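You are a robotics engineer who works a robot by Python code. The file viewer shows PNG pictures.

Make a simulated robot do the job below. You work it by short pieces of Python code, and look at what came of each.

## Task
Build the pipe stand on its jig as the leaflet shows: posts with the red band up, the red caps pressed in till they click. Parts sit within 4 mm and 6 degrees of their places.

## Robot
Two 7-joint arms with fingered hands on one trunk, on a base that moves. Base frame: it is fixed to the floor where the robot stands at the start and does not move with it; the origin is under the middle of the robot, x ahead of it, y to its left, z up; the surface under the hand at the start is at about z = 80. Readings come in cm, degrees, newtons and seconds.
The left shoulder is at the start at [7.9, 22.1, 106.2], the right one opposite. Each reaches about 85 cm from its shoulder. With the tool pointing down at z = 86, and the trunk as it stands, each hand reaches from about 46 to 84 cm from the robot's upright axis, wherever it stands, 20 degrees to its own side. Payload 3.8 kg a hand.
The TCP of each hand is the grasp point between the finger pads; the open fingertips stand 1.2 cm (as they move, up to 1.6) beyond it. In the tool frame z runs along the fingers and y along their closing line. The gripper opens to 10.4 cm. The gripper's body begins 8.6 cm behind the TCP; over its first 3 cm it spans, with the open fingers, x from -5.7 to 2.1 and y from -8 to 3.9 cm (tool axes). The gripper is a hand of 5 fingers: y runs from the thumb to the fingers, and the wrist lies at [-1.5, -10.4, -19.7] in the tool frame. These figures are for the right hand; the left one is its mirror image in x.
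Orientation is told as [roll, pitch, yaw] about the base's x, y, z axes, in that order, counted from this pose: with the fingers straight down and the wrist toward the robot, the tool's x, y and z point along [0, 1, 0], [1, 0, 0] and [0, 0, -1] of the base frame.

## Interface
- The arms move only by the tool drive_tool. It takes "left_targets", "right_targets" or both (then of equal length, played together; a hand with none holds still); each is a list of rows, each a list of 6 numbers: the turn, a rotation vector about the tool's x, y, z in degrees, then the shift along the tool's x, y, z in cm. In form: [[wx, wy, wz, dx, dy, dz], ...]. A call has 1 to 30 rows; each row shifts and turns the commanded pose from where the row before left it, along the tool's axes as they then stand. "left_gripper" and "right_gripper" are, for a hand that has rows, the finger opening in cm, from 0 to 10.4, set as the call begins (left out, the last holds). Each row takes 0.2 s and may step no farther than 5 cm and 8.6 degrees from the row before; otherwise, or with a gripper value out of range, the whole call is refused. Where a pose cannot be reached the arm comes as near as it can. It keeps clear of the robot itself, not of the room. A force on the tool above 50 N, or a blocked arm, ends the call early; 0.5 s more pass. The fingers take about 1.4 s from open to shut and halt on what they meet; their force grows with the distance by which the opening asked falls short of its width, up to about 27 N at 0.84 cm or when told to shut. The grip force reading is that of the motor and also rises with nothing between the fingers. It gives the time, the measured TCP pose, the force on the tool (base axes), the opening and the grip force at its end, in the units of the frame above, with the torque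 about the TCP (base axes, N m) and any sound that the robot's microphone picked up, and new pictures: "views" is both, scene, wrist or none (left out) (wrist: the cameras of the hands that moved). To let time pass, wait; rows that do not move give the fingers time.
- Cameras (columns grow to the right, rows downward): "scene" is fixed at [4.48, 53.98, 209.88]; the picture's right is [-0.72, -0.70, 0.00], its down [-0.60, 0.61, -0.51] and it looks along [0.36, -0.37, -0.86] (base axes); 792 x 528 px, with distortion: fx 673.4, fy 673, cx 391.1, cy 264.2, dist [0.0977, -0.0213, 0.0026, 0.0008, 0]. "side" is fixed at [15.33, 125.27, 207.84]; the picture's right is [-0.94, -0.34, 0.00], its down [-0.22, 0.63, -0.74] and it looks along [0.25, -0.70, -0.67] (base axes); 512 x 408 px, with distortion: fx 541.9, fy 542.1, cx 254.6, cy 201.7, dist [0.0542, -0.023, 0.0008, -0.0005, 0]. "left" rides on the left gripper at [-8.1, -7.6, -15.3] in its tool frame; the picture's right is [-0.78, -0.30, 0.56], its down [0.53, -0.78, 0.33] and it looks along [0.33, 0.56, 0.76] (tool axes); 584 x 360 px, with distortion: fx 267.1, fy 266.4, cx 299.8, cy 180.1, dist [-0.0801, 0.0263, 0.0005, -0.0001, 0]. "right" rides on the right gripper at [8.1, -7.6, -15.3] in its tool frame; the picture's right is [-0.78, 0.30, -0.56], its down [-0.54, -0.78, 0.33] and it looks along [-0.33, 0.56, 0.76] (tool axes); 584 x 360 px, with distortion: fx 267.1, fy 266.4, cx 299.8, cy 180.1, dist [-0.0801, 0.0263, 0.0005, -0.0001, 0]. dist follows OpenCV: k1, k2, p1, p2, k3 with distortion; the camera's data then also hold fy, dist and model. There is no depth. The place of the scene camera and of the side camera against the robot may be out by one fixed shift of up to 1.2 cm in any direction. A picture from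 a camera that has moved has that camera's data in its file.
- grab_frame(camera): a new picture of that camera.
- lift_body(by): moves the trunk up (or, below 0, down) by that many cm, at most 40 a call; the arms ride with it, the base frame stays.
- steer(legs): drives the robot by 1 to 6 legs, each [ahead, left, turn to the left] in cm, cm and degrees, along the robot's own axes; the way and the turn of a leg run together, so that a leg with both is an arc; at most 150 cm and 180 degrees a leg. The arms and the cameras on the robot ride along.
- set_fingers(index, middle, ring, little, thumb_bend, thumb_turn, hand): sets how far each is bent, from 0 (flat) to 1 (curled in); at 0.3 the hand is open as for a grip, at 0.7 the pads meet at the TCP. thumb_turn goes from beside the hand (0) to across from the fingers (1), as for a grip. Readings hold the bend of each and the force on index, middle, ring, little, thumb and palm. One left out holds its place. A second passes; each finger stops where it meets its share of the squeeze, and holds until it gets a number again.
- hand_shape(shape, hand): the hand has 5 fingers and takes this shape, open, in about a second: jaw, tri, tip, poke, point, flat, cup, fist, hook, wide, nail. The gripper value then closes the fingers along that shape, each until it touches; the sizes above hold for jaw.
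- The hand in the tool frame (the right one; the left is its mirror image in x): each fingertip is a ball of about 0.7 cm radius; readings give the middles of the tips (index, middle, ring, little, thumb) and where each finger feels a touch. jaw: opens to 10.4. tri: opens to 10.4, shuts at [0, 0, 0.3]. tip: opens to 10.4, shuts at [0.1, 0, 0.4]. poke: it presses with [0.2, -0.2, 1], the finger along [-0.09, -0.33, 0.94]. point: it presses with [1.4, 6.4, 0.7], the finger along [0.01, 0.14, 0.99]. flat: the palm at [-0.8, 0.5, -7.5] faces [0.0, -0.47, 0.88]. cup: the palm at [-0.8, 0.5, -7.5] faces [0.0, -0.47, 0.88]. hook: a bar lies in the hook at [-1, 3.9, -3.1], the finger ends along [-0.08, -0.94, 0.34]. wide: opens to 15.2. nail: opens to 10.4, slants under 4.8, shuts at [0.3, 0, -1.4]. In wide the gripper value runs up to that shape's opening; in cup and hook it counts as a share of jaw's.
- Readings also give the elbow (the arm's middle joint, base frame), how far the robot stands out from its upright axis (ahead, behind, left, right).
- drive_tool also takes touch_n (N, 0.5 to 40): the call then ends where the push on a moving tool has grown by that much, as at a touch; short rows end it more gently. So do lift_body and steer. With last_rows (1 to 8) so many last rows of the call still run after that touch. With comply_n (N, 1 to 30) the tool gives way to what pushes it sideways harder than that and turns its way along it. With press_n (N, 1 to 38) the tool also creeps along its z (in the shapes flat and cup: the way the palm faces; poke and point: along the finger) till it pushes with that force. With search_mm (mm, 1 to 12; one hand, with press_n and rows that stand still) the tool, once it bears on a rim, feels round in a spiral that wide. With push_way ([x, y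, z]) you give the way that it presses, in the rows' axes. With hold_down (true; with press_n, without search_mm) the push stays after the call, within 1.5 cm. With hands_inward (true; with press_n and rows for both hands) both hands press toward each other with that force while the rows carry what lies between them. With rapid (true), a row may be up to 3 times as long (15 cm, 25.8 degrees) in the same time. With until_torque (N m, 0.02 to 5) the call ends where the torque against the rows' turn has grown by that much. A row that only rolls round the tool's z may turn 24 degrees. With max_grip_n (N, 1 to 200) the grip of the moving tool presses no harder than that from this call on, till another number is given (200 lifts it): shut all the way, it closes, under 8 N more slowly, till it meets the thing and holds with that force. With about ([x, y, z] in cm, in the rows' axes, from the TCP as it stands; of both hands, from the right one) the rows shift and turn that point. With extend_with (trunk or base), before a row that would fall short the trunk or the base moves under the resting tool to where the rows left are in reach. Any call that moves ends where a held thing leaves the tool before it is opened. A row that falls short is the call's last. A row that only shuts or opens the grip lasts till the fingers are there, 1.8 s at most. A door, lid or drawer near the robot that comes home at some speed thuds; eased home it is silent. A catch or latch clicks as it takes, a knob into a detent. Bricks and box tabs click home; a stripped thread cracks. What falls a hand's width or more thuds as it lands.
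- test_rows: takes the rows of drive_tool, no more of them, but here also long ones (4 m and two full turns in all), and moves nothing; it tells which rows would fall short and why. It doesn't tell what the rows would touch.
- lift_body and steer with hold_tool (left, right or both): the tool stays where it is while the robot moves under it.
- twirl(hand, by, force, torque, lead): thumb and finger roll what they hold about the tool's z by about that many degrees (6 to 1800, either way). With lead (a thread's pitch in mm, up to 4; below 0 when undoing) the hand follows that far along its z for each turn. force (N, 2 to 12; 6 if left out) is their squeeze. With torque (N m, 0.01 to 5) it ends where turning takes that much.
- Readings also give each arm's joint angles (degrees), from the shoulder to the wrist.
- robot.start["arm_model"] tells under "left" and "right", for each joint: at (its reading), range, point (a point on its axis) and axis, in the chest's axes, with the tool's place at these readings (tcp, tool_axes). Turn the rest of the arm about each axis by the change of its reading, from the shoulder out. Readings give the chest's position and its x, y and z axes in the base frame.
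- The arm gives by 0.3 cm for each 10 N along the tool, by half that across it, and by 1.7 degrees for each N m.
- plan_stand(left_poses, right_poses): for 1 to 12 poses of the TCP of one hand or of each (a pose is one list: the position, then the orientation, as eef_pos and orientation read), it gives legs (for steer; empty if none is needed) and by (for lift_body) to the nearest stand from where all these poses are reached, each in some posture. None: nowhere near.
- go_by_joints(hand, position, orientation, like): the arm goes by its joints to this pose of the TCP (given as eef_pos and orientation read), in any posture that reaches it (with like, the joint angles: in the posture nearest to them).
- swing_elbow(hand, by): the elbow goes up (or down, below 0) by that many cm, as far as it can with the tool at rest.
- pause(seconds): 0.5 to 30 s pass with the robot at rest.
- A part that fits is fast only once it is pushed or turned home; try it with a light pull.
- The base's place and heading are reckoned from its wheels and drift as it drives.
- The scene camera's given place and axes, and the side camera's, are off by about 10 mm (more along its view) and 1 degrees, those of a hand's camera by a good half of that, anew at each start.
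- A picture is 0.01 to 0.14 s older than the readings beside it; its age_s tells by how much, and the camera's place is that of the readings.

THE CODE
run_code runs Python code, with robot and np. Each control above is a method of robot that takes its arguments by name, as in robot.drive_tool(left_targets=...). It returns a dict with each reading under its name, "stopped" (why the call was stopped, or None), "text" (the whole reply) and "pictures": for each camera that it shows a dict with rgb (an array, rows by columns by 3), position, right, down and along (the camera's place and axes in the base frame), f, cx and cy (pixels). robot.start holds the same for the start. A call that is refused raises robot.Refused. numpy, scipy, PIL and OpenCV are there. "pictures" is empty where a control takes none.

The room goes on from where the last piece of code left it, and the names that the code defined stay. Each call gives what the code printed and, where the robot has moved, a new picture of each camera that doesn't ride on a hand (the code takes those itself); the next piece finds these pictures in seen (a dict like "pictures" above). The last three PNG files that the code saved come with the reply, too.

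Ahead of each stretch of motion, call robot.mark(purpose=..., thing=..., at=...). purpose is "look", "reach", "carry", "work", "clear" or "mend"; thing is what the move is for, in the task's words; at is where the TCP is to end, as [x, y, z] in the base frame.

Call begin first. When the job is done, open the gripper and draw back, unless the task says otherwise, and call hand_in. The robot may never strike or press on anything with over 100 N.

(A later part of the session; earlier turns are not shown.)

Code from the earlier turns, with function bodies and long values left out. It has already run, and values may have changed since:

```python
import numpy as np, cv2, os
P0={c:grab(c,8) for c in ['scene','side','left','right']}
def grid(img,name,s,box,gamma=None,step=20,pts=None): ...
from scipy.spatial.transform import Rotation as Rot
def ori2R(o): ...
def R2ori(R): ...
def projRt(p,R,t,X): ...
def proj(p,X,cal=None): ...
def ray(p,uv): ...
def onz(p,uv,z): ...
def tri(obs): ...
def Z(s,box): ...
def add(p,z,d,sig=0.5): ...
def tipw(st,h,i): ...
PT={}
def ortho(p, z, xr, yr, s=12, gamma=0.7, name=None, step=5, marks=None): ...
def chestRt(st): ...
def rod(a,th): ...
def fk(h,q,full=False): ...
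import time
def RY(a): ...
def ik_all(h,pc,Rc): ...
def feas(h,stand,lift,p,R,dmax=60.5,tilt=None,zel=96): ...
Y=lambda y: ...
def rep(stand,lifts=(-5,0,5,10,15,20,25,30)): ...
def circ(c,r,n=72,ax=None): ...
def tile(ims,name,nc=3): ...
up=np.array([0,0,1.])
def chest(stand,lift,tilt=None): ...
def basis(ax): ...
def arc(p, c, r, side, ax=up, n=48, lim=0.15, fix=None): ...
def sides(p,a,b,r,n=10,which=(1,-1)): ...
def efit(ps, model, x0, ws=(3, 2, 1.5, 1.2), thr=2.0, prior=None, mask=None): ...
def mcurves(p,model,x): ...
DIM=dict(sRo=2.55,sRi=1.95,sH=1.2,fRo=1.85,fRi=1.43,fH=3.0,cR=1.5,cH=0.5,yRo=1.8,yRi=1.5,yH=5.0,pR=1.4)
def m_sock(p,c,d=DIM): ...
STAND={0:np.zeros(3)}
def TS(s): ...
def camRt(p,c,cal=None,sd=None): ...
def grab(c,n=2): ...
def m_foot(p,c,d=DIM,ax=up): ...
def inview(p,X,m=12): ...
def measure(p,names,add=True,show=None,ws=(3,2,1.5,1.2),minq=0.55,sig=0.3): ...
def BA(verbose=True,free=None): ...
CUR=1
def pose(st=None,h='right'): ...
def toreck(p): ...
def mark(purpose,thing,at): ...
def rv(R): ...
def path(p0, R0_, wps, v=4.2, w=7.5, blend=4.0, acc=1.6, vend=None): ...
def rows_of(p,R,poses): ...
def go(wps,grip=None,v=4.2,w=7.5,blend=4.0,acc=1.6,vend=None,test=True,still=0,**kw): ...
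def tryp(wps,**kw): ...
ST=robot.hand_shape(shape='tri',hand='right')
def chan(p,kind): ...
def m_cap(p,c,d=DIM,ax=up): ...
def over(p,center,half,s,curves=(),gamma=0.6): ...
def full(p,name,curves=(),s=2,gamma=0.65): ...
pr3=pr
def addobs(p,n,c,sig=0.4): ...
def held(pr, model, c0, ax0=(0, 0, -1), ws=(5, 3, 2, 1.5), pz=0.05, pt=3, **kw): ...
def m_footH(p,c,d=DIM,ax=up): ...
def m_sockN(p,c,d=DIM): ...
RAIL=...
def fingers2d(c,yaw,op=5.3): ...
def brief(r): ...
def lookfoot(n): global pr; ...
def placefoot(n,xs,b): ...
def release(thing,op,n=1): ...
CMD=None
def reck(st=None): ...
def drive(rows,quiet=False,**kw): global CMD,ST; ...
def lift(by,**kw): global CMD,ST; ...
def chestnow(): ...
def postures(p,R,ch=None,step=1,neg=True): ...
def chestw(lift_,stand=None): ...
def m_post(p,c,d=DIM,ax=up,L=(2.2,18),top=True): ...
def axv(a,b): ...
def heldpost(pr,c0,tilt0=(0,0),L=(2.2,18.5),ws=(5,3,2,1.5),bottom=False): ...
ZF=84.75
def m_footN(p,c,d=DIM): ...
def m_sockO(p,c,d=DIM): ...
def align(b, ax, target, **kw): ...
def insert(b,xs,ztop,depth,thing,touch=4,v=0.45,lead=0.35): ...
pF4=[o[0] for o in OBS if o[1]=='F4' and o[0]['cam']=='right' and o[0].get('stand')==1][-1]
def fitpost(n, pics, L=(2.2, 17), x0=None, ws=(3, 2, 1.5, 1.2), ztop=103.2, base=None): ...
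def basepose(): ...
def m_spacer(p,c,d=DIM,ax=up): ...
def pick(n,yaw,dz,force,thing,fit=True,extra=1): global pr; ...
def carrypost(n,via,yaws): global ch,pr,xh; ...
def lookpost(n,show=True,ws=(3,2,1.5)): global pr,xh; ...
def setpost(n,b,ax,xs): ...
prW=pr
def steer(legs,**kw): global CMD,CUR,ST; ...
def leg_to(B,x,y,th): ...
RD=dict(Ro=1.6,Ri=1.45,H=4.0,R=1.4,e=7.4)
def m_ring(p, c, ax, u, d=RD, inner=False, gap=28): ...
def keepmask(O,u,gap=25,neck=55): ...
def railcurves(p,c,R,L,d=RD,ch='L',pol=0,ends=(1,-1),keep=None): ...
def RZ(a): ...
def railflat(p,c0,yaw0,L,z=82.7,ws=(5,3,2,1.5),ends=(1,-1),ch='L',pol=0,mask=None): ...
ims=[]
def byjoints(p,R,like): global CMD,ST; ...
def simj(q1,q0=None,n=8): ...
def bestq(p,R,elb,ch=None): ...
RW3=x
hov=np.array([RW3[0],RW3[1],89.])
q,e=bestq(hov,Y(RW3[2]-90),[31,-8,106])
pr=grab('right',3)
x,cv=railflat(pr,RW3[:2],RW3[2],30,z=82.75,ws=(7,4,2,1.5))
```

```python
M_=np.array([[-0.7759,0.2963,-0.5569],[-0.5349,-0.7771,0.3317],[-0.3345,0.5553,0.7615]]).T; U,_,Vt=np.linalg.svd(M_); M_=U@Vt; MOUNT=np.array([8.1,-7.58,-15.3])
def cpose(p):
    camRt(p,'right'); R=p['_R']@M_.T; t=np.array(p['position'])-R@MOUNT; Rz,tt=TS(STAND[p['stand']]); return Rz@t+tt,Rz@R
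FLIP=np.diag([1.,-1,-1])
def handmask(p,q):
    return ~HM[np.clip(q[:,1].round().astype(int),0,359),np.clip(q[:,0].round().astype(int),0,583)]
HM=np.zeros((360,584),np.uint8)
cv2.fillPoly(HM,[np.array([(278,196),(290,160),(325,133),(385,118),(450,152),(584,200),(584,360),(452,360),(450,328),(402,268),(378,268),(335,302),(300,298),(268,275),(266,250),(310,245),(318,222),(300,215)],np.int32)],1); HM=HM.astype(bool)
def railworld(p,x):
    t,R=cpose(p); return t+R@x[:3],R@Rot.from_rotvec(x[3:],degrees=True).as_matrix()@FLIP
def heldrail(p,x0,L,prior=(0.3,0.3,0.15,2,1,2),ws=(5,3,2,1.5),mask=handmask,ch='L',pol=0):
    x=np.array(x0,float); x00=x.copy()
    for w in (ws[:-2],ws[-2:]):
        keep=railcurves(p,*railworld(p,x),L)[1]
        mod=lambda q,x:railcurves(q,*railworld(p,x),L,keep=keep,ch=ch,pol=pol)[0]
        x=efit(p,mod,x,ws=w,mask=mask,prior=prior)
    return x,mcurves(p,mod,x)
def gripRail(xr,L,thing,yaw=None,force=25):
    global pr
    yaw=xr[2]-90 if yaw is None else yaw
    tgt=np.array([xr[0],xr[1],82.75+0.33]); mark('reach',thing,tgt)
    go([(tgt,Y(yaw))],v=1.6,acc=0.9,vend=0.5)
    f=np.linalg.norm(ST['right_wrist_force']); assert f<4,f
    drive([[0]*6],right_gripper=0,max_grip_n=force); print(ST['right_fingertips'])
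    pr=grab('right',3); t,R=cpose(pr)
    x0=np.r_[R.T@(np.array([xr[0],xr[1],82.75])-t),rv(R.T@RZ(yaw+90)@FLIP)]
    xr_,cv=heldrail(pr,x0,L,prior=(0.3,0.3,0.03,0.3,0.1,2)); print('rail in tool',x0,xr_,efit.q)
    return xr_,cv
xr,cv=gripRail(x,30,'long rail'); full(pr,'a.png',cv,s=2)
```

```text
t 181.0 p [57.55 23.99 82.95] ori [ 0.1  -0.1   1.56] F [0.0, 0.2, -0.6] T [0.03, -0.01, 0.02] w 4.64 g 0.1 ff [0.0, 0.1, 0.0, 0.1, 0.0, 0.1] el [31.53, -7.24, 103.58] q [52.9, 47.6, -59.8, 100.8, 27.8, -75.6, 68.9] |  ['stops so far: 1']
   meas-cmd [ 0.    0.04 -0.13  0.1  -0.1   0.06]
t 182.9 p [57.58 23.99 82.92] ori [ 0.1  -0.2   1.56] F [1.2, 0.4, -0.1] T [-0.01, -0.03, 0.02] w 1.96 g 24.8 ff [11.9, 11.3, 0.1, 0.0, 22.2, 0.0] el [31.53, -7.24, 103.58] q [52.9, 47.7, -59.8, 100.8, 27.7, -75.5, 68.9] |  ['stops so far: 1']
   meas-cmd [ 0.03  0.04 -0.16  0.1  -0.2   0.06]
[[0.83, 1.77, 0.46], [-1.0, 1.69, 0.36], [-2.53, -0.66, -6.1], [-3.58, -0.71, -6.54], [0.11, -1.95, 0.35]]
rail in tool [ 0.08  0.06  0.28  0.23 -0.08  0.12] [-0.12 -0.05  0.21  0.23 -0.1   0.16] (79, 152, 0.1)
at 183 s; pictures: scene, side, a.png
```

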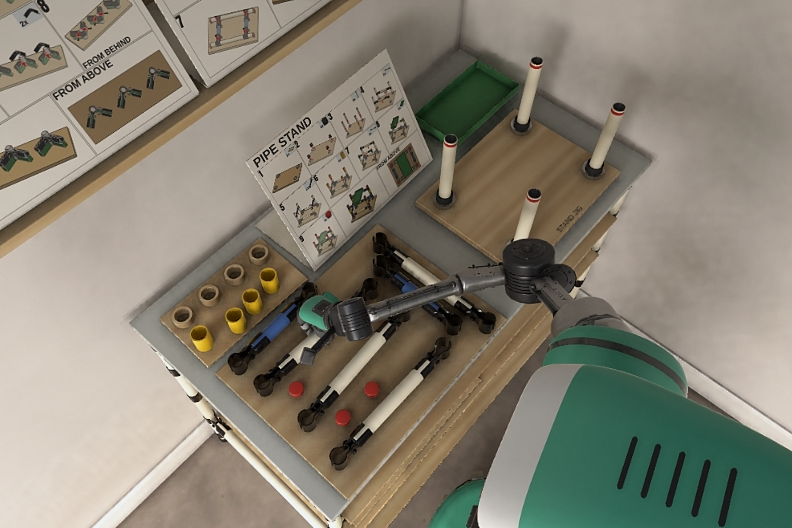

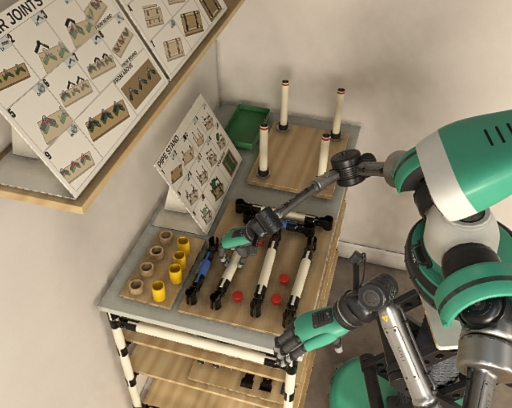

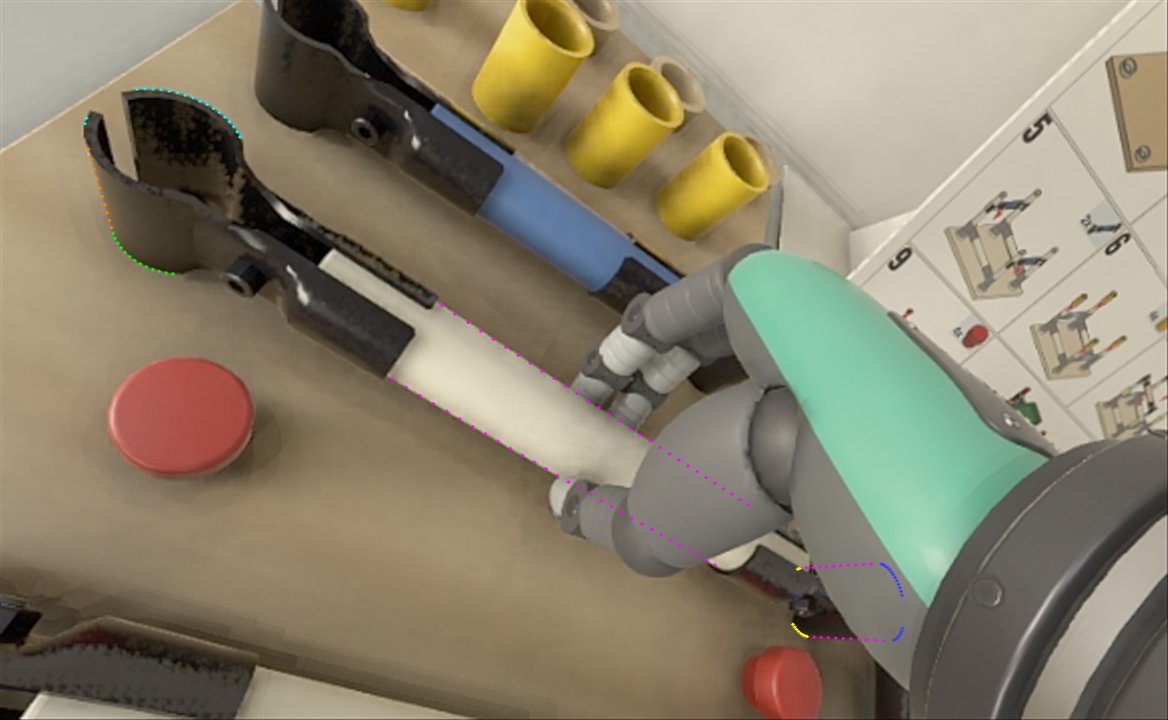

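```python
mid=(PT['SFL']+PT['SFR'])/2
mark('carry','long rail',[mid[0],mid[1],87.2])
lift(10)
assert ST['right_width']>1.5
B=basepose(); print(B)
steer([leg_to(B,-2.6,10,B[2])])
pr=grab('right',3)
measure(pr,['C1','C4','Y1','Y2','Y3','Y4'],minq=0.5,sig=0.8,ws=(8,5,3,2,1.5))
xr,cv=heldrail(pr,xr,30); print(xr,efit.q); full(pr,'a.png',cv,s=2)
```

```text
t 184.6 p [57.64 23.88 92.93] ori [-0.3   0.    1.56] F [-0.5, -0.3, -4.6] T [0.01, -0.02, -0.05] w 1.95 g 24.7 ff [11.8, 12.3, 0.1, 0.1, 23.8, 0.0] el [26.41, -3.1, 107.83] q [34.0, 32.7, -35.9, 94.4, 15.1, -79.5, 51.8] |  ['stops so far: 1']
chest [-4.56, 24.36, 128.01] [-35.1, 10.6]
[-3.18 24.91 20.86]
t 186.8 p [58.37  9.21 93.15] ori [ 0.   -0.2   1.56] F [-0.2, -0.3, -4.3] T [0.02, 0.01, 0.0] w 1.92 g 25.1 ff [11.4, 12.8, 0.0, 0.0, 23.9, 0.0] el [26.83, -17.8, 107.6] q [34.0, 32.8, -35.7, 94.6, 15.3, -79.4, 51.9] |  ['stops so far: 1']
base [-2.33  9.85 21.16]
  right C4 [53.5  11.68] d [ 0.2  -0.01] (32, 48, 0.25) 
  right Y3 [73.1  28.81] d [ 0.21 -0.1 ] (80, 88, 0.21) 
  right Y4 [74.47 23.07] d [ 0.2  -0.08] (76, 88, 0.21) 
[-0.14 -0.03  0.22  0.59 -0.15 -1.09] (74, 151, 0.2)
at 187 s; pictures: scene, side, a.png
```

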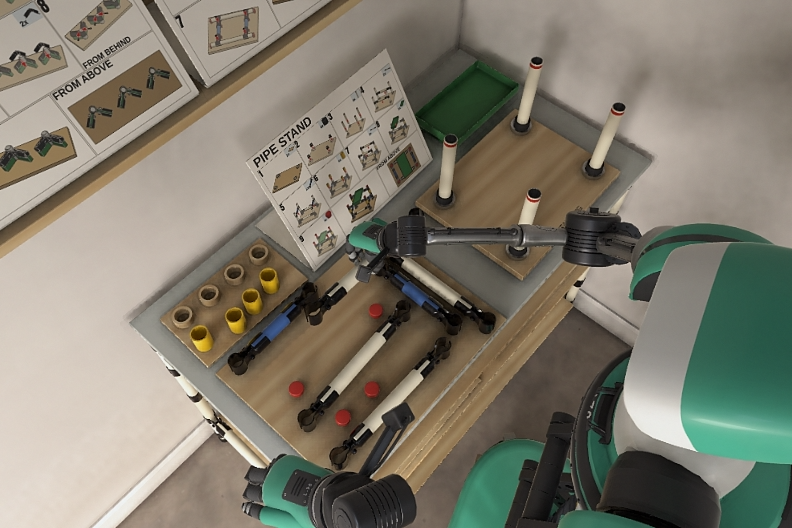

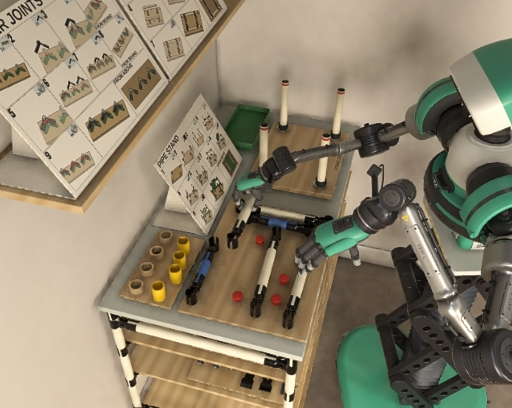

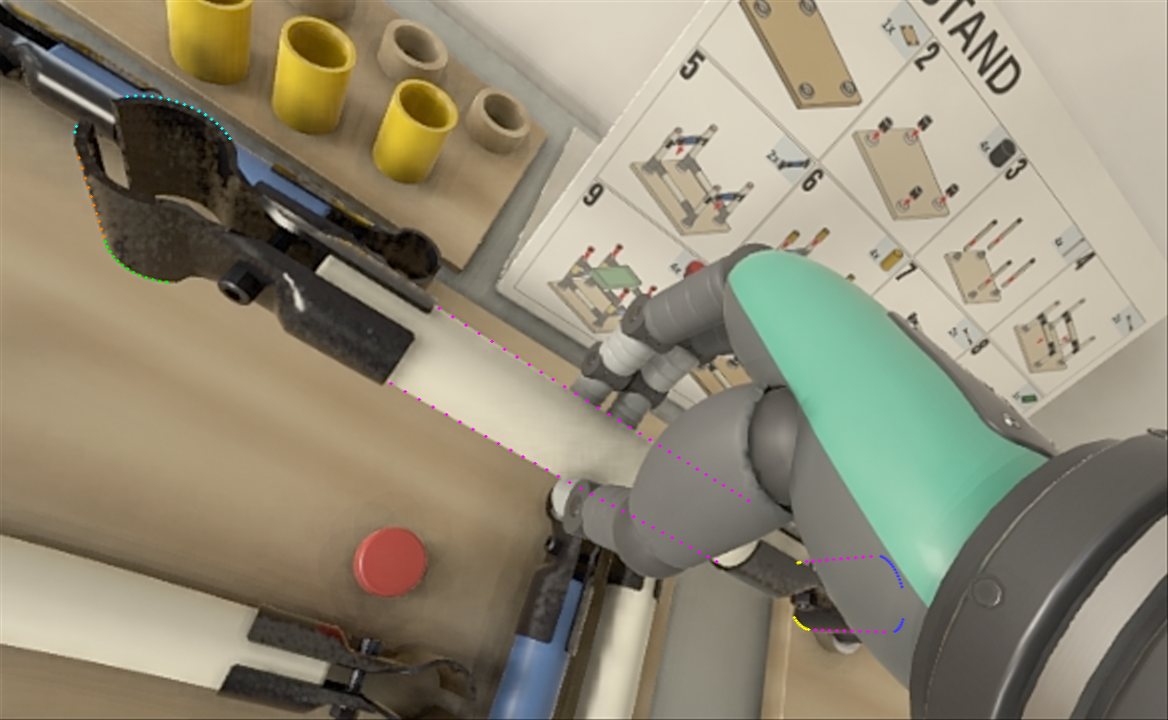

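```python
BA(False); print(STAND[CUR])
ZT=103.35
def railgoal(a,b,zc,xr,tilt=0,flip=False):
    # TCP pose that puts the rail's +x ring over a and the other over b
    a=np.array(a)[:2];b=np.array(b)[:2]; u=a-b; yaw=np.degrees(np.arctan2(u[1],u[0]))
    Rr=RZ(yaw)@rod(np.array([0,1.,0]),np.radians(tilt)); c=np.r_[(a+b)/2,zc]
    R=Rr@FLIP@Rot.from_rotvec(xr[3:],degrees=True).as_matrix().T; return c-R@xr[:3],R
p,R=pose(); ph,Rh=railgoal(PT['SFL'],PT['SFR'],ZT+2.3+2.05,xr); print(ph,R2ori(Rh))
go([(np.array([58,7,111]),None),(ph+[-1,3,3],Rh),(ph,None)],v=3.6,blend=4,acc=1.2,vend=0.8)
pr=grab('right',3); ps=grab('scene',3)
xr,cv=heldrail(pr,xr,30); print(xr,efit.q)
full(pr,'a.png',cv+[circ(np.r_[PT[n][:2],ZT],1.4) for n in ('SFL','SFR')],s=2.5)
```

```text
[-0.05 -0.23  1.02]
[ 63.98 -34.76 107.92] [ 0.15 -0.59  2.51]
t 191.3 p [ 63.95 -34.91 107.77] ori [-0.2  -0.6   2.32] F [0.4, 0.7, -4.2] T [0.01, -0.02, 0.0] w 1.96 g 25.4 ff [12.3, 11.7, 0.1, 0.1, 23.7, 0.0] el [21.82, -32.4, 117.16] q [17.8, 64.0, 16.9, 73.0, 57.0, -74.3, -5.5] |  ['stops so far: 1']
   meas-cmd [-0.04 -0.15 -0.15 -0.35 -0.02 -0.19]
[-0.18 -0.05  0.18  1.05 -0.14  0.21] (71, 151, 0.18)
at 191 s; pictures: scene, side, a.png
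```

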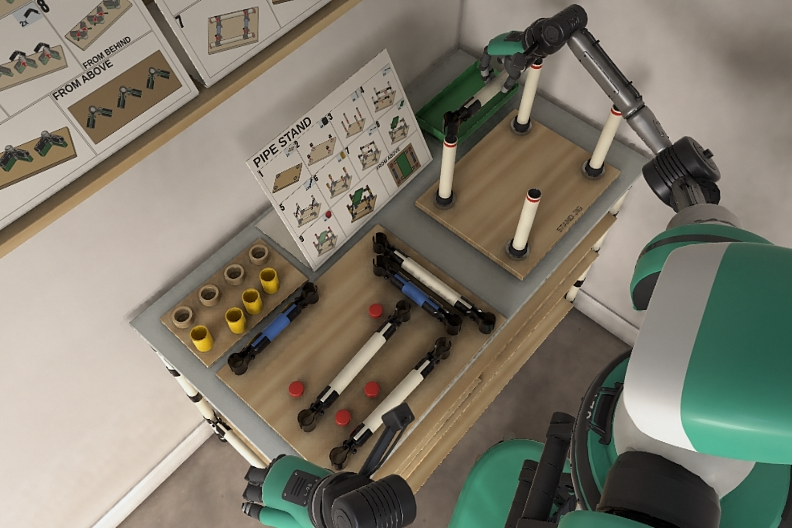

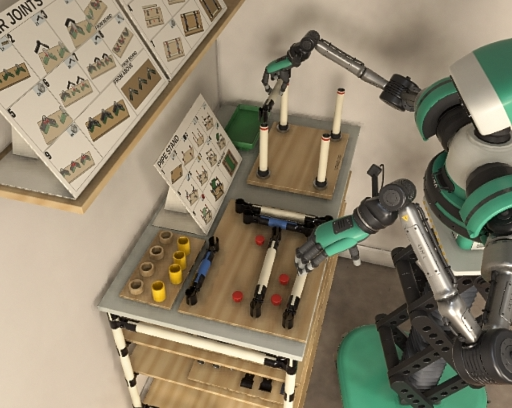

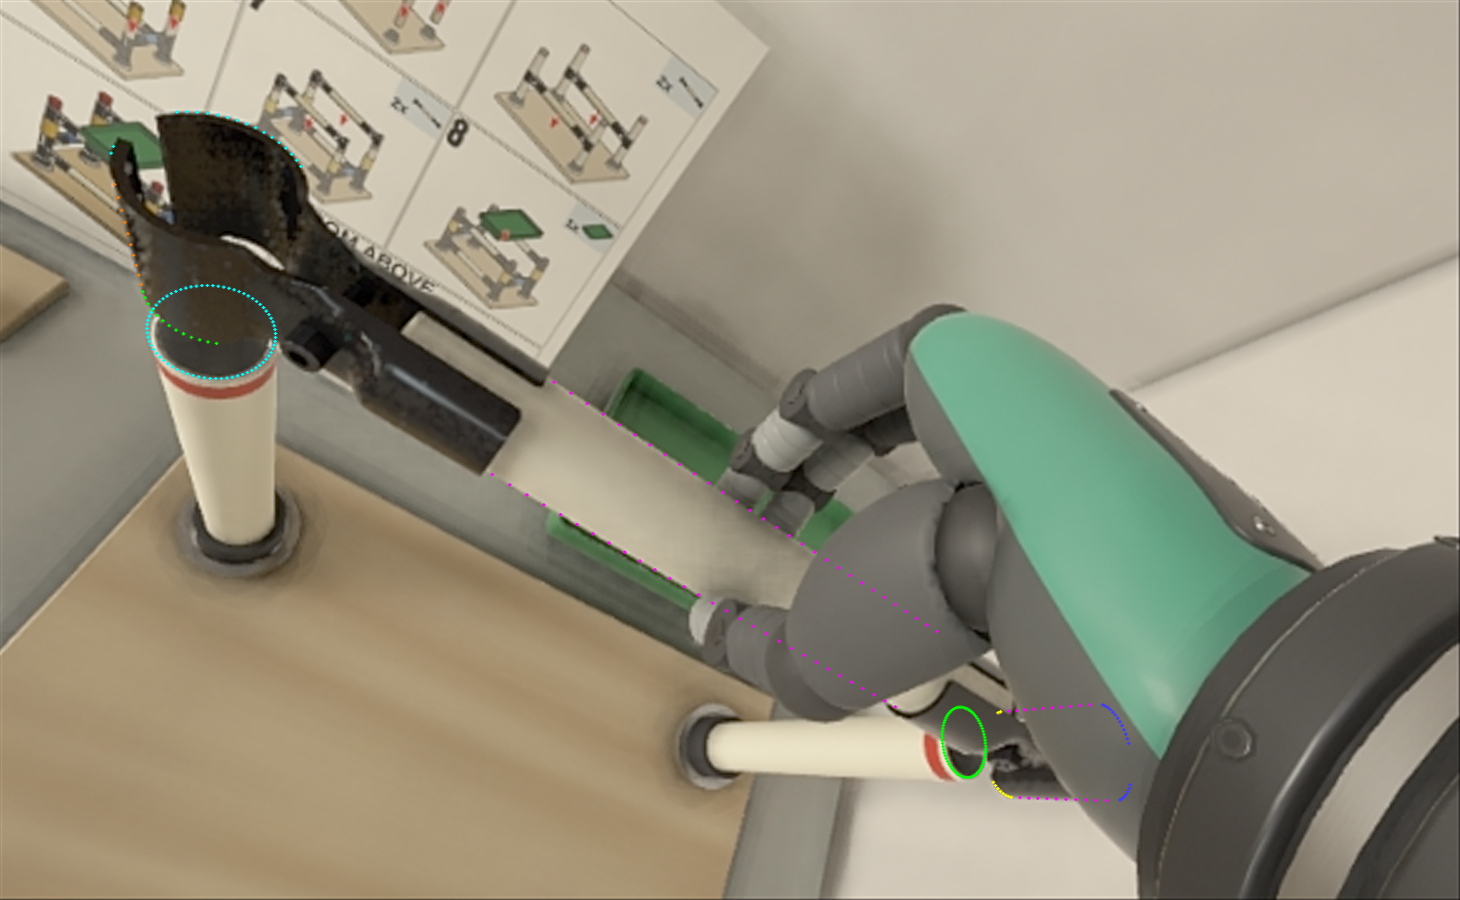

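```python
def postsin(p,names,ztop=None,ws=(6,4,2,1.5),L=(2.0,17),arcs=(-60,60),mask=None,x0s=None,band=True):
    out={};cv=[]
    for n in names:
        S=PT[n]; zt=ZT if ztop is None else ztop
        def mod(q,x):
            c=np.array([x[0],x[1],zt]); ax=axv(x[2],x[3])
            m=[(sides(q,c-L[0]*ax,c-L[1]*ax,1.4,20),'L',0)]
            if band: m+=[(arc(q,c-DIM['pb0']*ax,1.4,arcs,ax,36),'red',1),(arc(q,c-DIM['pb1']*ax,1.4,arcs,ax,36),'red',-1)]
            m+=[(arc(q,np.r_[(c-(zt-ZF)*ax)[:2],ZF],1.42,(-60,60),up,20),'L',-1)]
            return m
        x=efit(p,mod,[S[0],S[1],0,0] if x0s is None else x0s[n],ws=ws,mask=mask or handmask,prior=[3,3,2,2]); out[n]=x; cv+=mcurves(p,mod,x)
        print(' post',n,x[:2],'off',x[:2]-S[:2],'tilt',x[2:],efit.q)
    return out,cv
def lookrail(a,b,L=30,ws=(5,3,2,1.5),name='a.png',**kw):
    global pr,xr
    pr=grab('right',3); xr,cv=heldrail(pr,xr,L,ws=ws); c,Rr=railworld(pr,xr); print('rail in tool',xr,efit.q)
    ends=[c+s*L/2*Rr[:,0]-RD['H']/2*Rr[:,2] for s in (1,-1)]
    po,cv2_=postsin(pr,(a,b),**kw)
    for n,e in zip((a,b),ends): print(' ring over',n,e,'shift needed',po[n][:2]-e[:2])
    print(' ring axis tilt',np.degrees(Rr[:2,2]),'post gap',np.linalg.norm(po[a][:2]-po[b][:2]))
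    tile([over(pr,e+0.3*up,(48,52),6,cv+cv2_,gamma=0.5) for e in ends],name)
    return po,ends
po,ends=lookrail('SFL','SFR')
for n in ('SFL','SFR'): fitpost(n,[ps],ztop=103.4,L=(2.2,17))
```

```text
rail in tool [-0.19 -0.05  0.18  1.1  -0.14  0.2 ] (70, 150, 0.19)
 post SFL [ 62.96 -20.04] off [-0.06 -0.12] tilt [-0.1   0.01] (81, 86, 0.1)
 post SFR [ 64.81 -49.98] off [-0.09 -0.1 ] tilt [ 0.17 -0.32] (54, 86, 0.1)
 ring over SFL [ 63.32 -20.08 105.42] shift needed [-0.36  0.04]
 ring over SFR [ 64.46 -50.06 105.53] shift needed [0.36 0.08]
 ring axis tilt [0.55 0.21] post gap 29.994514933192757
post SFL top [ 63.03 -19.93] off [ 0.01 -0.  ] base [0.01 0.01] (69, 88, 0.2)
post SFR top [ 64.89 -49.88] off [-0.01  0.  ] base [-0.01 -0.  ] (61, 88, 0.2)
at 191 s; pictures: a.png
```

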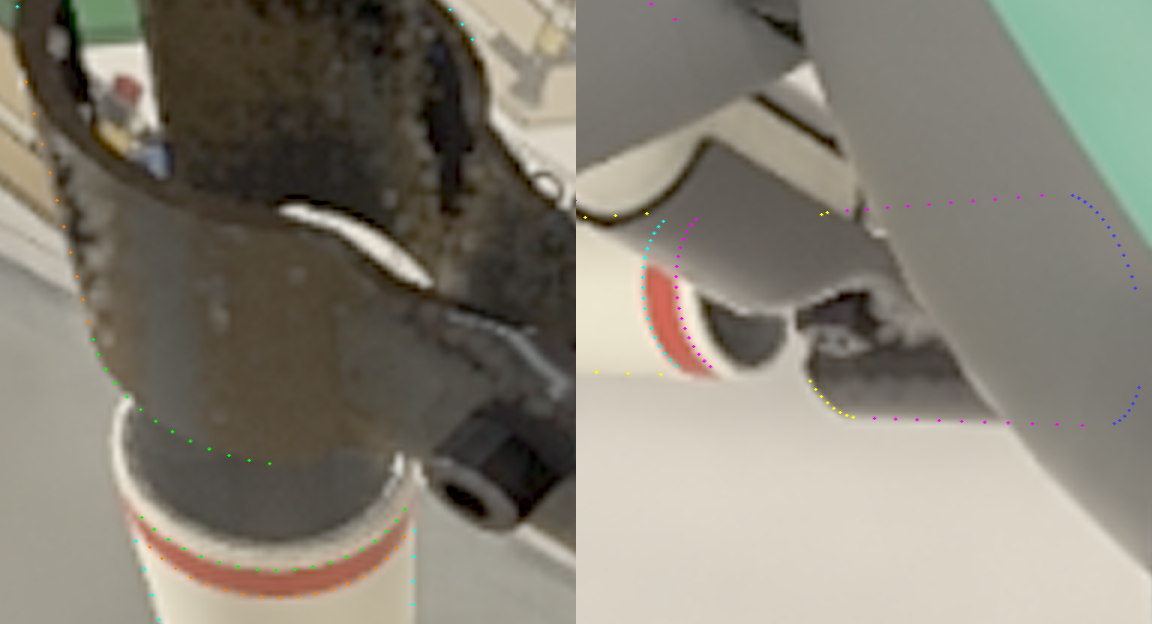

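```python
def rel(pg,Rg,pic=None):
    # goal given in the frame of the last hand picture -> goal for go()
    t,Rc=cpose(pic or pr); p,R=pose(); D=Rg@Rc.T
    return p+(pg-t),D@R
def railto(po,a,b,znear,tilt,L=30):
    zc=znear+RD['H']/2+L/2*np.sin(np.radians(tilt))
    off=np.array(po[a][:2]-po[b][:2]); off=off/np.linalg.norm(off)*RD['H']/2*np.sin(np.radians(tilt))
    return rel(*railgoal(po[a][:2]+off,po[b][:2]+off,zc,xr,tilt))
g=railto(po,'SFL','SFR',ZT+0.5,1.3)
go([g],v=0.5,acc=0.3,w=0.5)
po,ends=lookrail('SFL','SFR')
```

```text
t 193.3 p [ 63.83 -34.68 106.48] ori [-0.7  -1.3   3.52] F [0.9, 0.4, -3.8] T [0.01, 0.01, -0.01] w 1.9 g 24.7 ff [11.7, 11.8, 0.0, 0.1, 23.1, 0.0] el [21.44, -32.89, 116.44] q [14.3, 63.5, 18.2, 74.1, 57.7, -71.8, -6.5] |  ['stops so far: 1']
   meas-cmd [-0.12 -0.03 -0.15  0.26 -0.13 -0.38]
rail in tool [-0.18 -0.04  0.2   0.79 -0.06 -0.57] (75, 151, 0.12)
 post SFL [ 62.91 -20.  ] off [-0.11 -0.07] tilt [-0.01  0.05] (77, 86, 0.1)
 post SFR [ 64.73 -49.97] off [-0.17 -0.09] tilt [ 0.22 -0.34] (55, 86, 0.1)
 ring over SFL [ 62.74 -19.85 104.03] shift needed [ 0.17 -0.15]
 ring over SFR [ 64.92 -49.77 104.39] shift needed [-0.18 -0.2 ]
 ring axis tilt [-0.54  0.66] post gap 30.02904867943309
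at 193 s; pictures: scene, side, a.png
```

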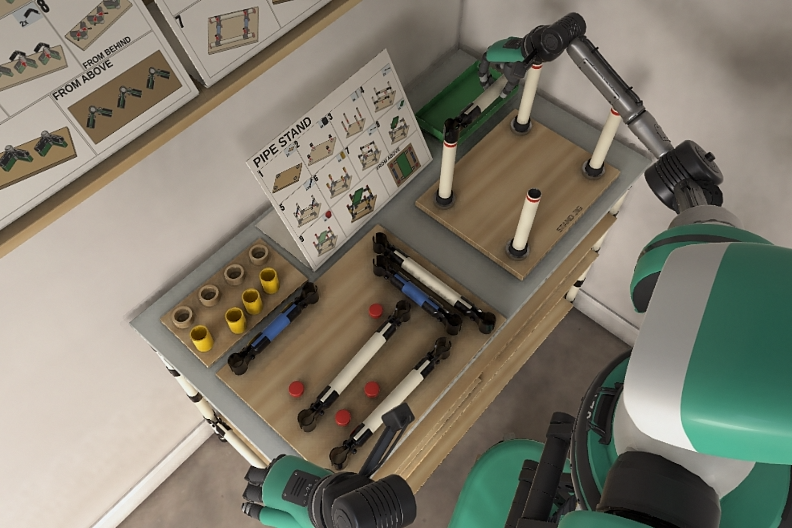

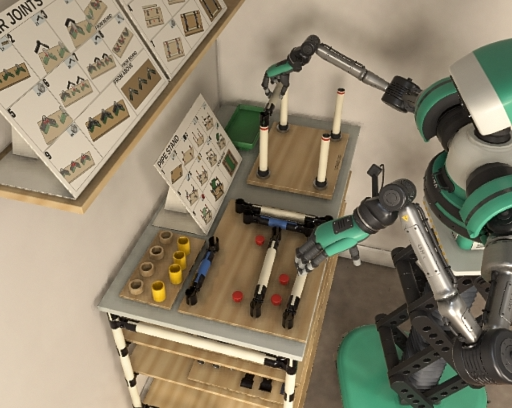

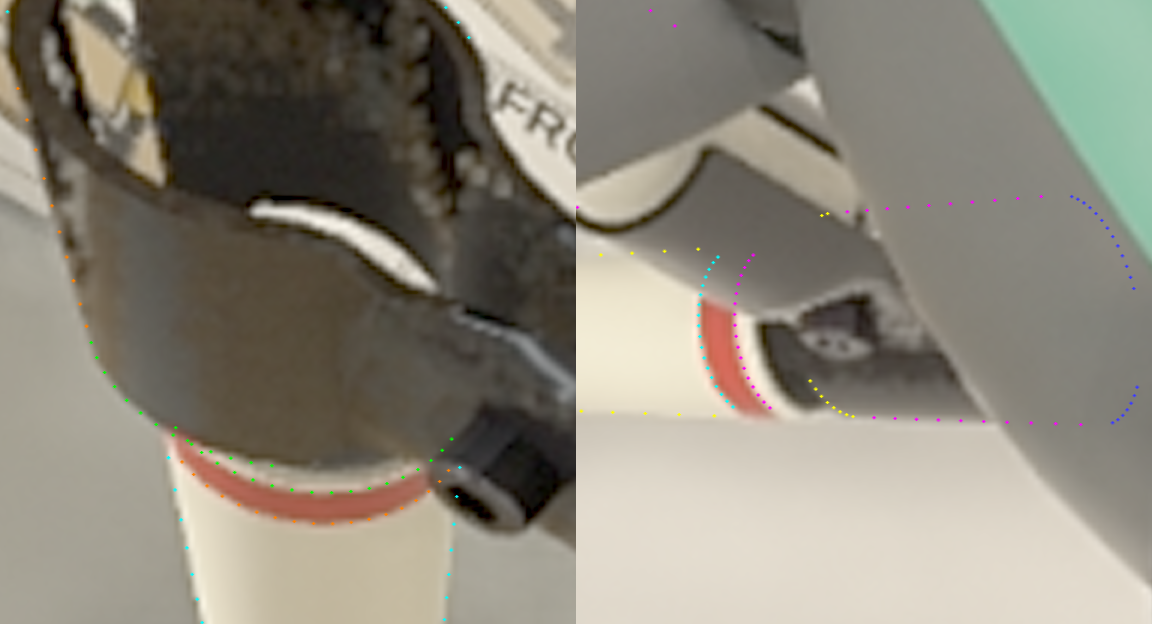

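```python
for k in range(4):
    q=grab('right',1); x_,_=heldrail(q,xr,30,ws=(3,2,1.5)); print(x_,q['age_s'])
    time.sleep(0.3)
po,ends=lookrail('SFL','SFR')
```

```text
[-0.19 -0.04  0.2   0.79 -0.04 -0.58] 0.037
[-0.19 -0.04  0.2   0.76 -0.04 -0.58] 0.037
[-0.19 -0.04  0.2   0.75 -0.04 -0.58] 0.037
[-0.19 -0.04  0.2   0.76 -0.03 -0.58] 0.037
rail in tool [-0.19 -0.04  0.2   0.79 -0.04 -0.58] (74, 151, 0.12)
 post SFL [ 62.91 -20.  ] off [-0.11 -0.07] tilt [-0.    0.05] (77, 86, 0.1)
 post SFR [ 64.73 -49.97] off [-0.17 -0.09] tilt [ 0.23 -0.34] (54, 86, 0.1)
 ring over SFL [ 62.74 -19.85 104.03] shift needed [ 0.17 -0.14]
 ring over SFR [ 64.92 -49.77 104.39] shift needed [-0.18 -0.2 ]
 ring axis tilt [-0.54  0.65] post gap 30.028938019529868
at 193 s; pictures: a.png
```

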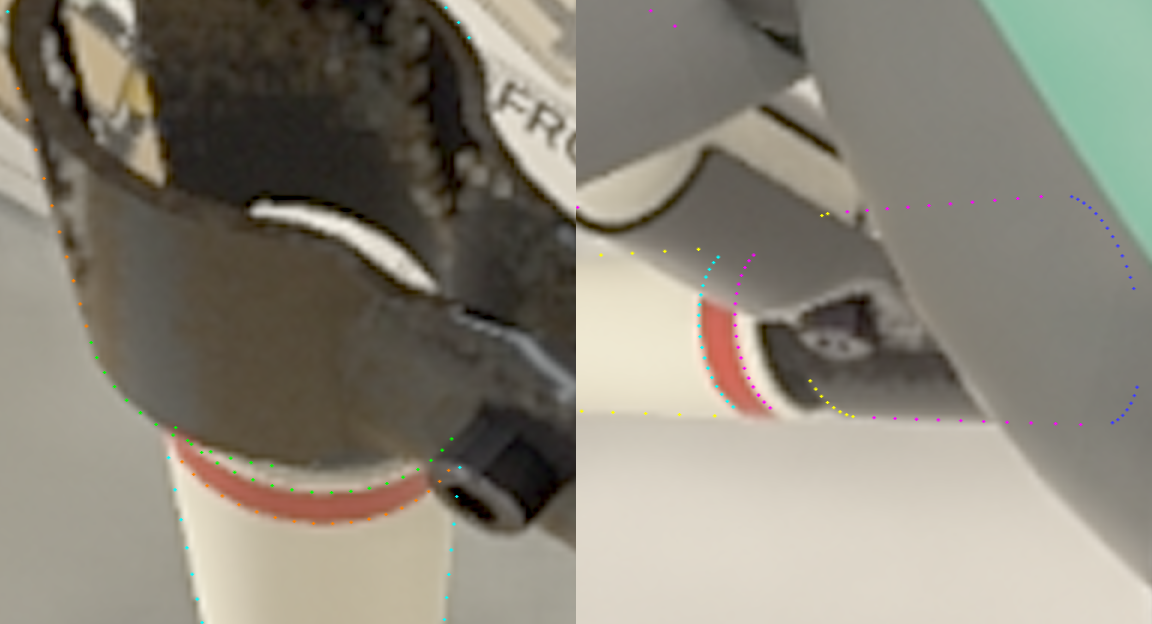

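```python
g=railto(po,'SFL','SFR',ZT+0.35,1.0)
p,R=pose(); print(g[0]-p,rv(g[1]@R.T))
go([g],v=0.12,acc=0.06,w=0.25,still=2)
po,ends=lookrail('SFL','SFR')
```

```text
[ 0.01 -0.16 -0.25] [-0.35  0.47 -0.69]
t 194.8 p [ 63.83 -34.84 106.36] ori [-1.3  -0.5   3.22] F [0.1, 0.5, -4.5] T [0.02, 0.0, -0.01] w 1.9 g 24.7 ff [11.7, 11.6, 0.0, 0.0, 23.0, 0.0] el [21.27, -33.34, 116.49] q [14.5, 63.7, 17.5, 74.1, 57.0, -72.1, -5.8] |  ['stops so far: 1']
   meas-cmd [-0.13 -0.03 -0.03 -0.03  0.17 -0.  ]
rail in tool [-0.19 -0.05  0.2   0.66 -0.02 -0.62] (74, 151, 0.11)
 post SFL [ 63.03 -19.99] off [ 0.01 -0.06] tilt [-0.07 -0.05] (63, 86, 0.1)
 post SFR [ 64.88 -49.84] off [-0.02  0.05] tilt [ 0.21 -0.15] (45, 86, 0.1)
 ring over SFL [ 62.83 -19.97 103.57] shift needed [ 0.2  -0.01]
 ring over SFR [ 64.79 -49.9  104.21] shift needed [0.09 0.07]
 ring axis tilt [0.18 1.23] post gap 29.906505681284074
at 195 s; pictures: scene, side, a.png
```

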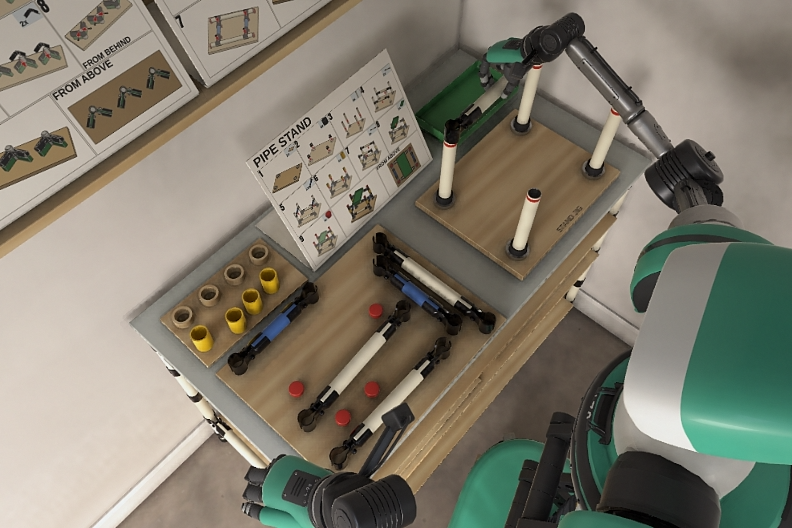

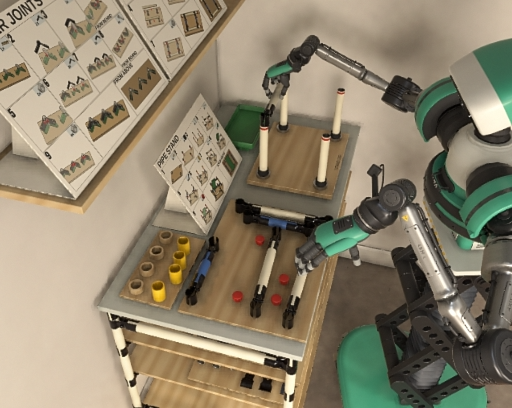

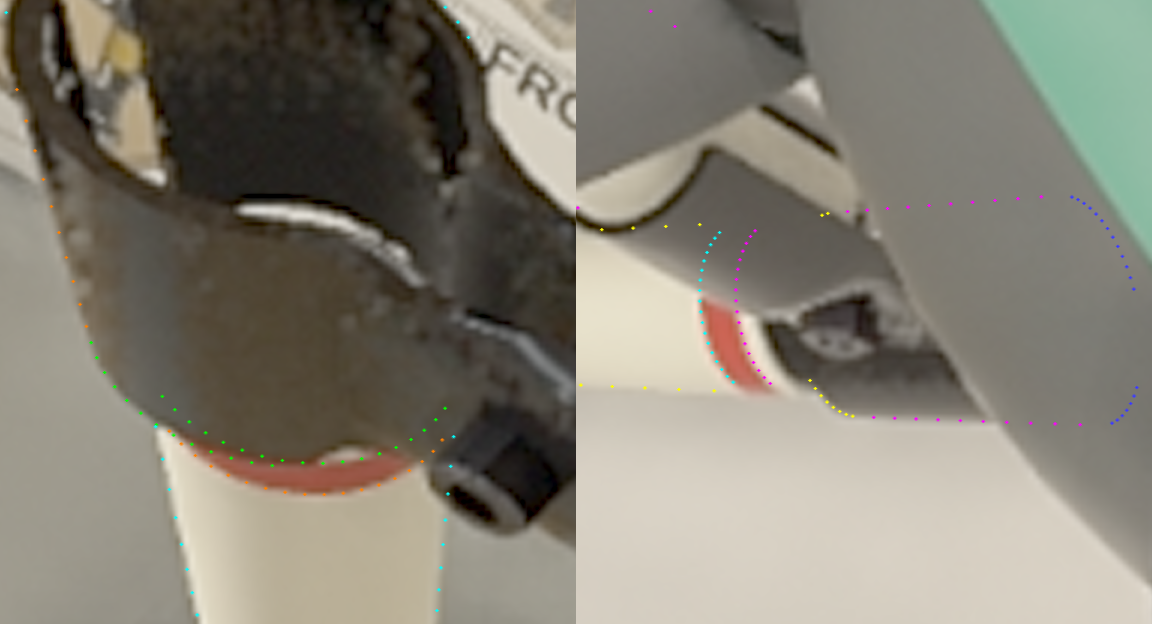

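```python
def sink(dz,d=(0,0),dR=None,v=0.25,touch=2.5,lead=0.05,thing='long rail'):
    p,R=pose(); R2=R if dR is None else Rot.from_rotvec(dR,degrees=True).as_matrix()@R
    q=p+np.r_[d,0]; poses=[]
    if np.linalg.norm(d)>0 or dR is not None:
        poses=[((p+q)/2,Rot.from_rotvec(rv(R2@R.T)/2,degrees=True).as_matrix()@R),(q,R2),(q,R2)]
    n=int(np.ceil(dz/v)); poses+=[(q-[0,0,dz*(k+1)/n],R2) for k in range(n)]
    kw={} if touch is None else dict(touch_n=touch)
    drive(rows_of(p,R,poses),**kw); print('sank',p[2]-pose()[0][2])
sink(1.7,(0.14,0.02),[0,0,-0.15])
po,ends=lookrail('SFL','SFR',band=False,L=30)
```

```text
t 197.3 p [ 63.96 -34.83 104.75] ori [-1.2  -0.5   3.02] F [-0.1, 0.1, -4.0] T [0.0, 0.02, -0.02] w 1.86 g 25.1 ff [11.8, 11.7, 0.0, 0.0, 23.4, 0.0] el [21.02, -32.63, 116.13] q [13.8, 62.5, 17.1, 73.4, 56.4, -70.4, -6.2] |  ['stops so far: 1']
   meas-cmd [-0.14 -0.04  0.06  0.07  0.18 -0.05]
sank 1.6099999999999994
rail in tool [-0.14 -0.04  0.19  0.92  0.89 -2.12] (77, 150, 0.11)
 post SFL [ 62.5  -19.98] off [-0.52 -0.06] tilt [-1.17 -0.02] (44, 50, 0.1)
 post SFR [ 65.09 -49.69] off [0.18 0.19] tilt [1.04 0.13] (29, 50, 0.1)
 ring over SFL [ 62.5  -19.92 102.19] shift needed [ 0.   -0.06]
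 ring over SFR [ 65.19 -49.8  102.34] shift needed [-0.1   0.11]
 ring axis tilt [0.49 0.33] post gap 29.82008409795112
at 197 s; pictures: scene, side, a.png
```

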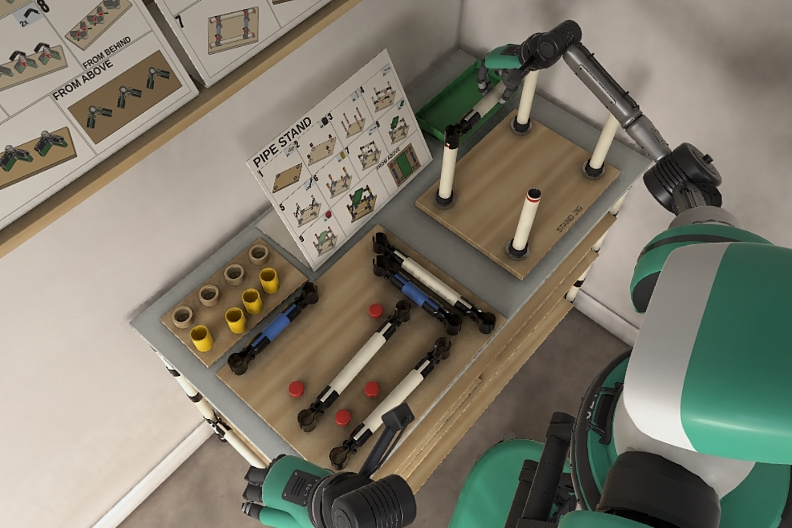

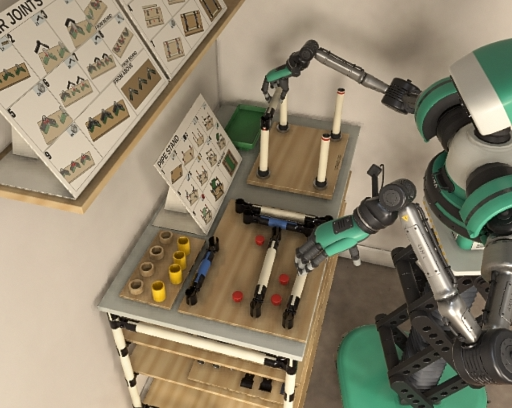

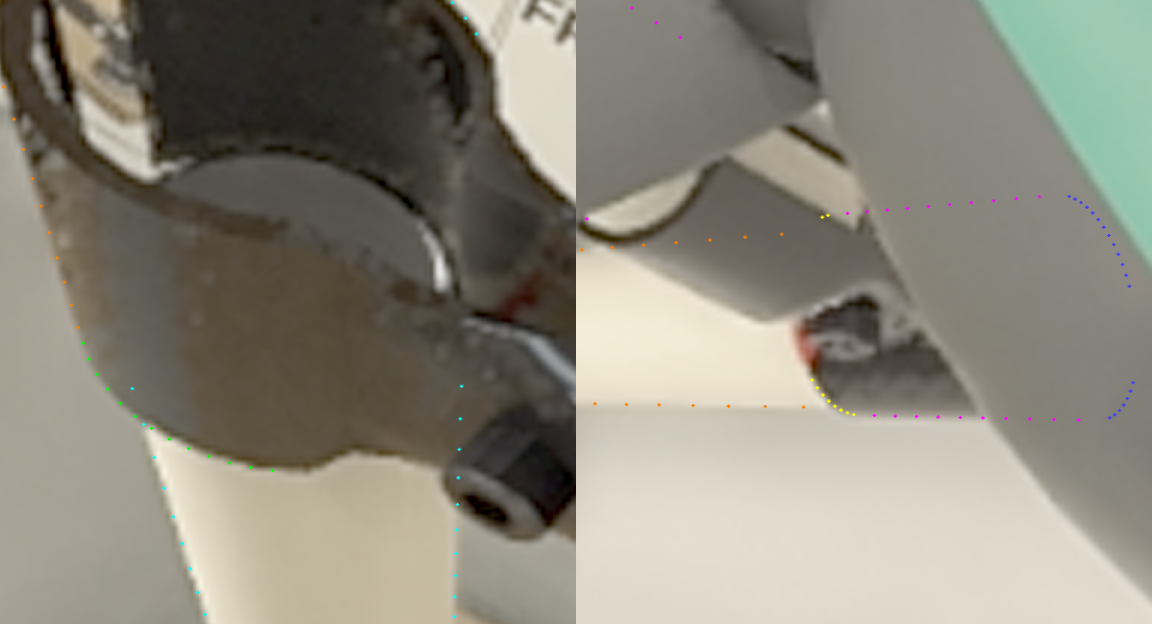

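```python
def slide(zb_goal,dR,d=(0,0),touch=5,over_=0.5,n=28):
    # lower the held rail until its rings' undersides reach zb_goal
    c,Rr=railworld(pr,xr); zb=c[2]-RD['H']/2; p,R=pose(); D=Rot.from_rotvec(dR,degrees=True)
    dz=zb-zb_goal+over_; poses=[]
    for k in range(n):
        f=min(1,(k+1)/4); poses.append((p+np.r_[np.array(d)*f,-dz*(k+1)/n],Rot.from_rotvec(np.array(dR)*f,degrees=True).as_matrix()@R))
    rows=rows_of(p,R,poses); t=robot.test_rows(right_targets=rows)['text']; assert 'every row' in t,t
    drive(rows,touch_n=touch); print('underside now',zb-(p[2]-pose()[0][2]))
mark('carry','long rail',[mid[0],mid[1],87.1])
slide(ZF,[0.33,0,-1.2],(0.05,-0.03))
pr=grab('right',3); xr,cv=heldrail(pr,xr,30,ws=(8,5,3,2,1.5)); c,Rr=railworld(pr,xr); print(xr,efit.q,[c+s*15*Rr[:,0]-2.05*Rr[:,2] for s in (1,-1)])
full(pr,'a.png',cv,s=2)
```

```text
t 205.4 p [ 63.93 -34.84  87.03] ori [-0.8  -0.7   2.02] F [0.7, -0.4, -3.5] T [0.02, -0.04, 0.03] w 1.9 g 24.6 ff [12.9, 11.7, 0.0, 0.1, 24.0, 0.0] el [21.06, -28.61, 110.29] q [13.2, 49.8, 11.5, 57.9, 52.5, -50.4, -15.5] | stopped in row 28 (right hand): the force on the tool changed by as much as was asked; the ['stops so far: 1']
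underside now 84.5467938280494
[-0.22 -0.09  0.14  1.67  1.87 -1.64] (43, 152, 0.12) [array([ 62.83, -20.06,  85.2 ]), array([ 64.74, -49.99,  84.64])]
at 205 s; pictures: scene, side, a.png
```

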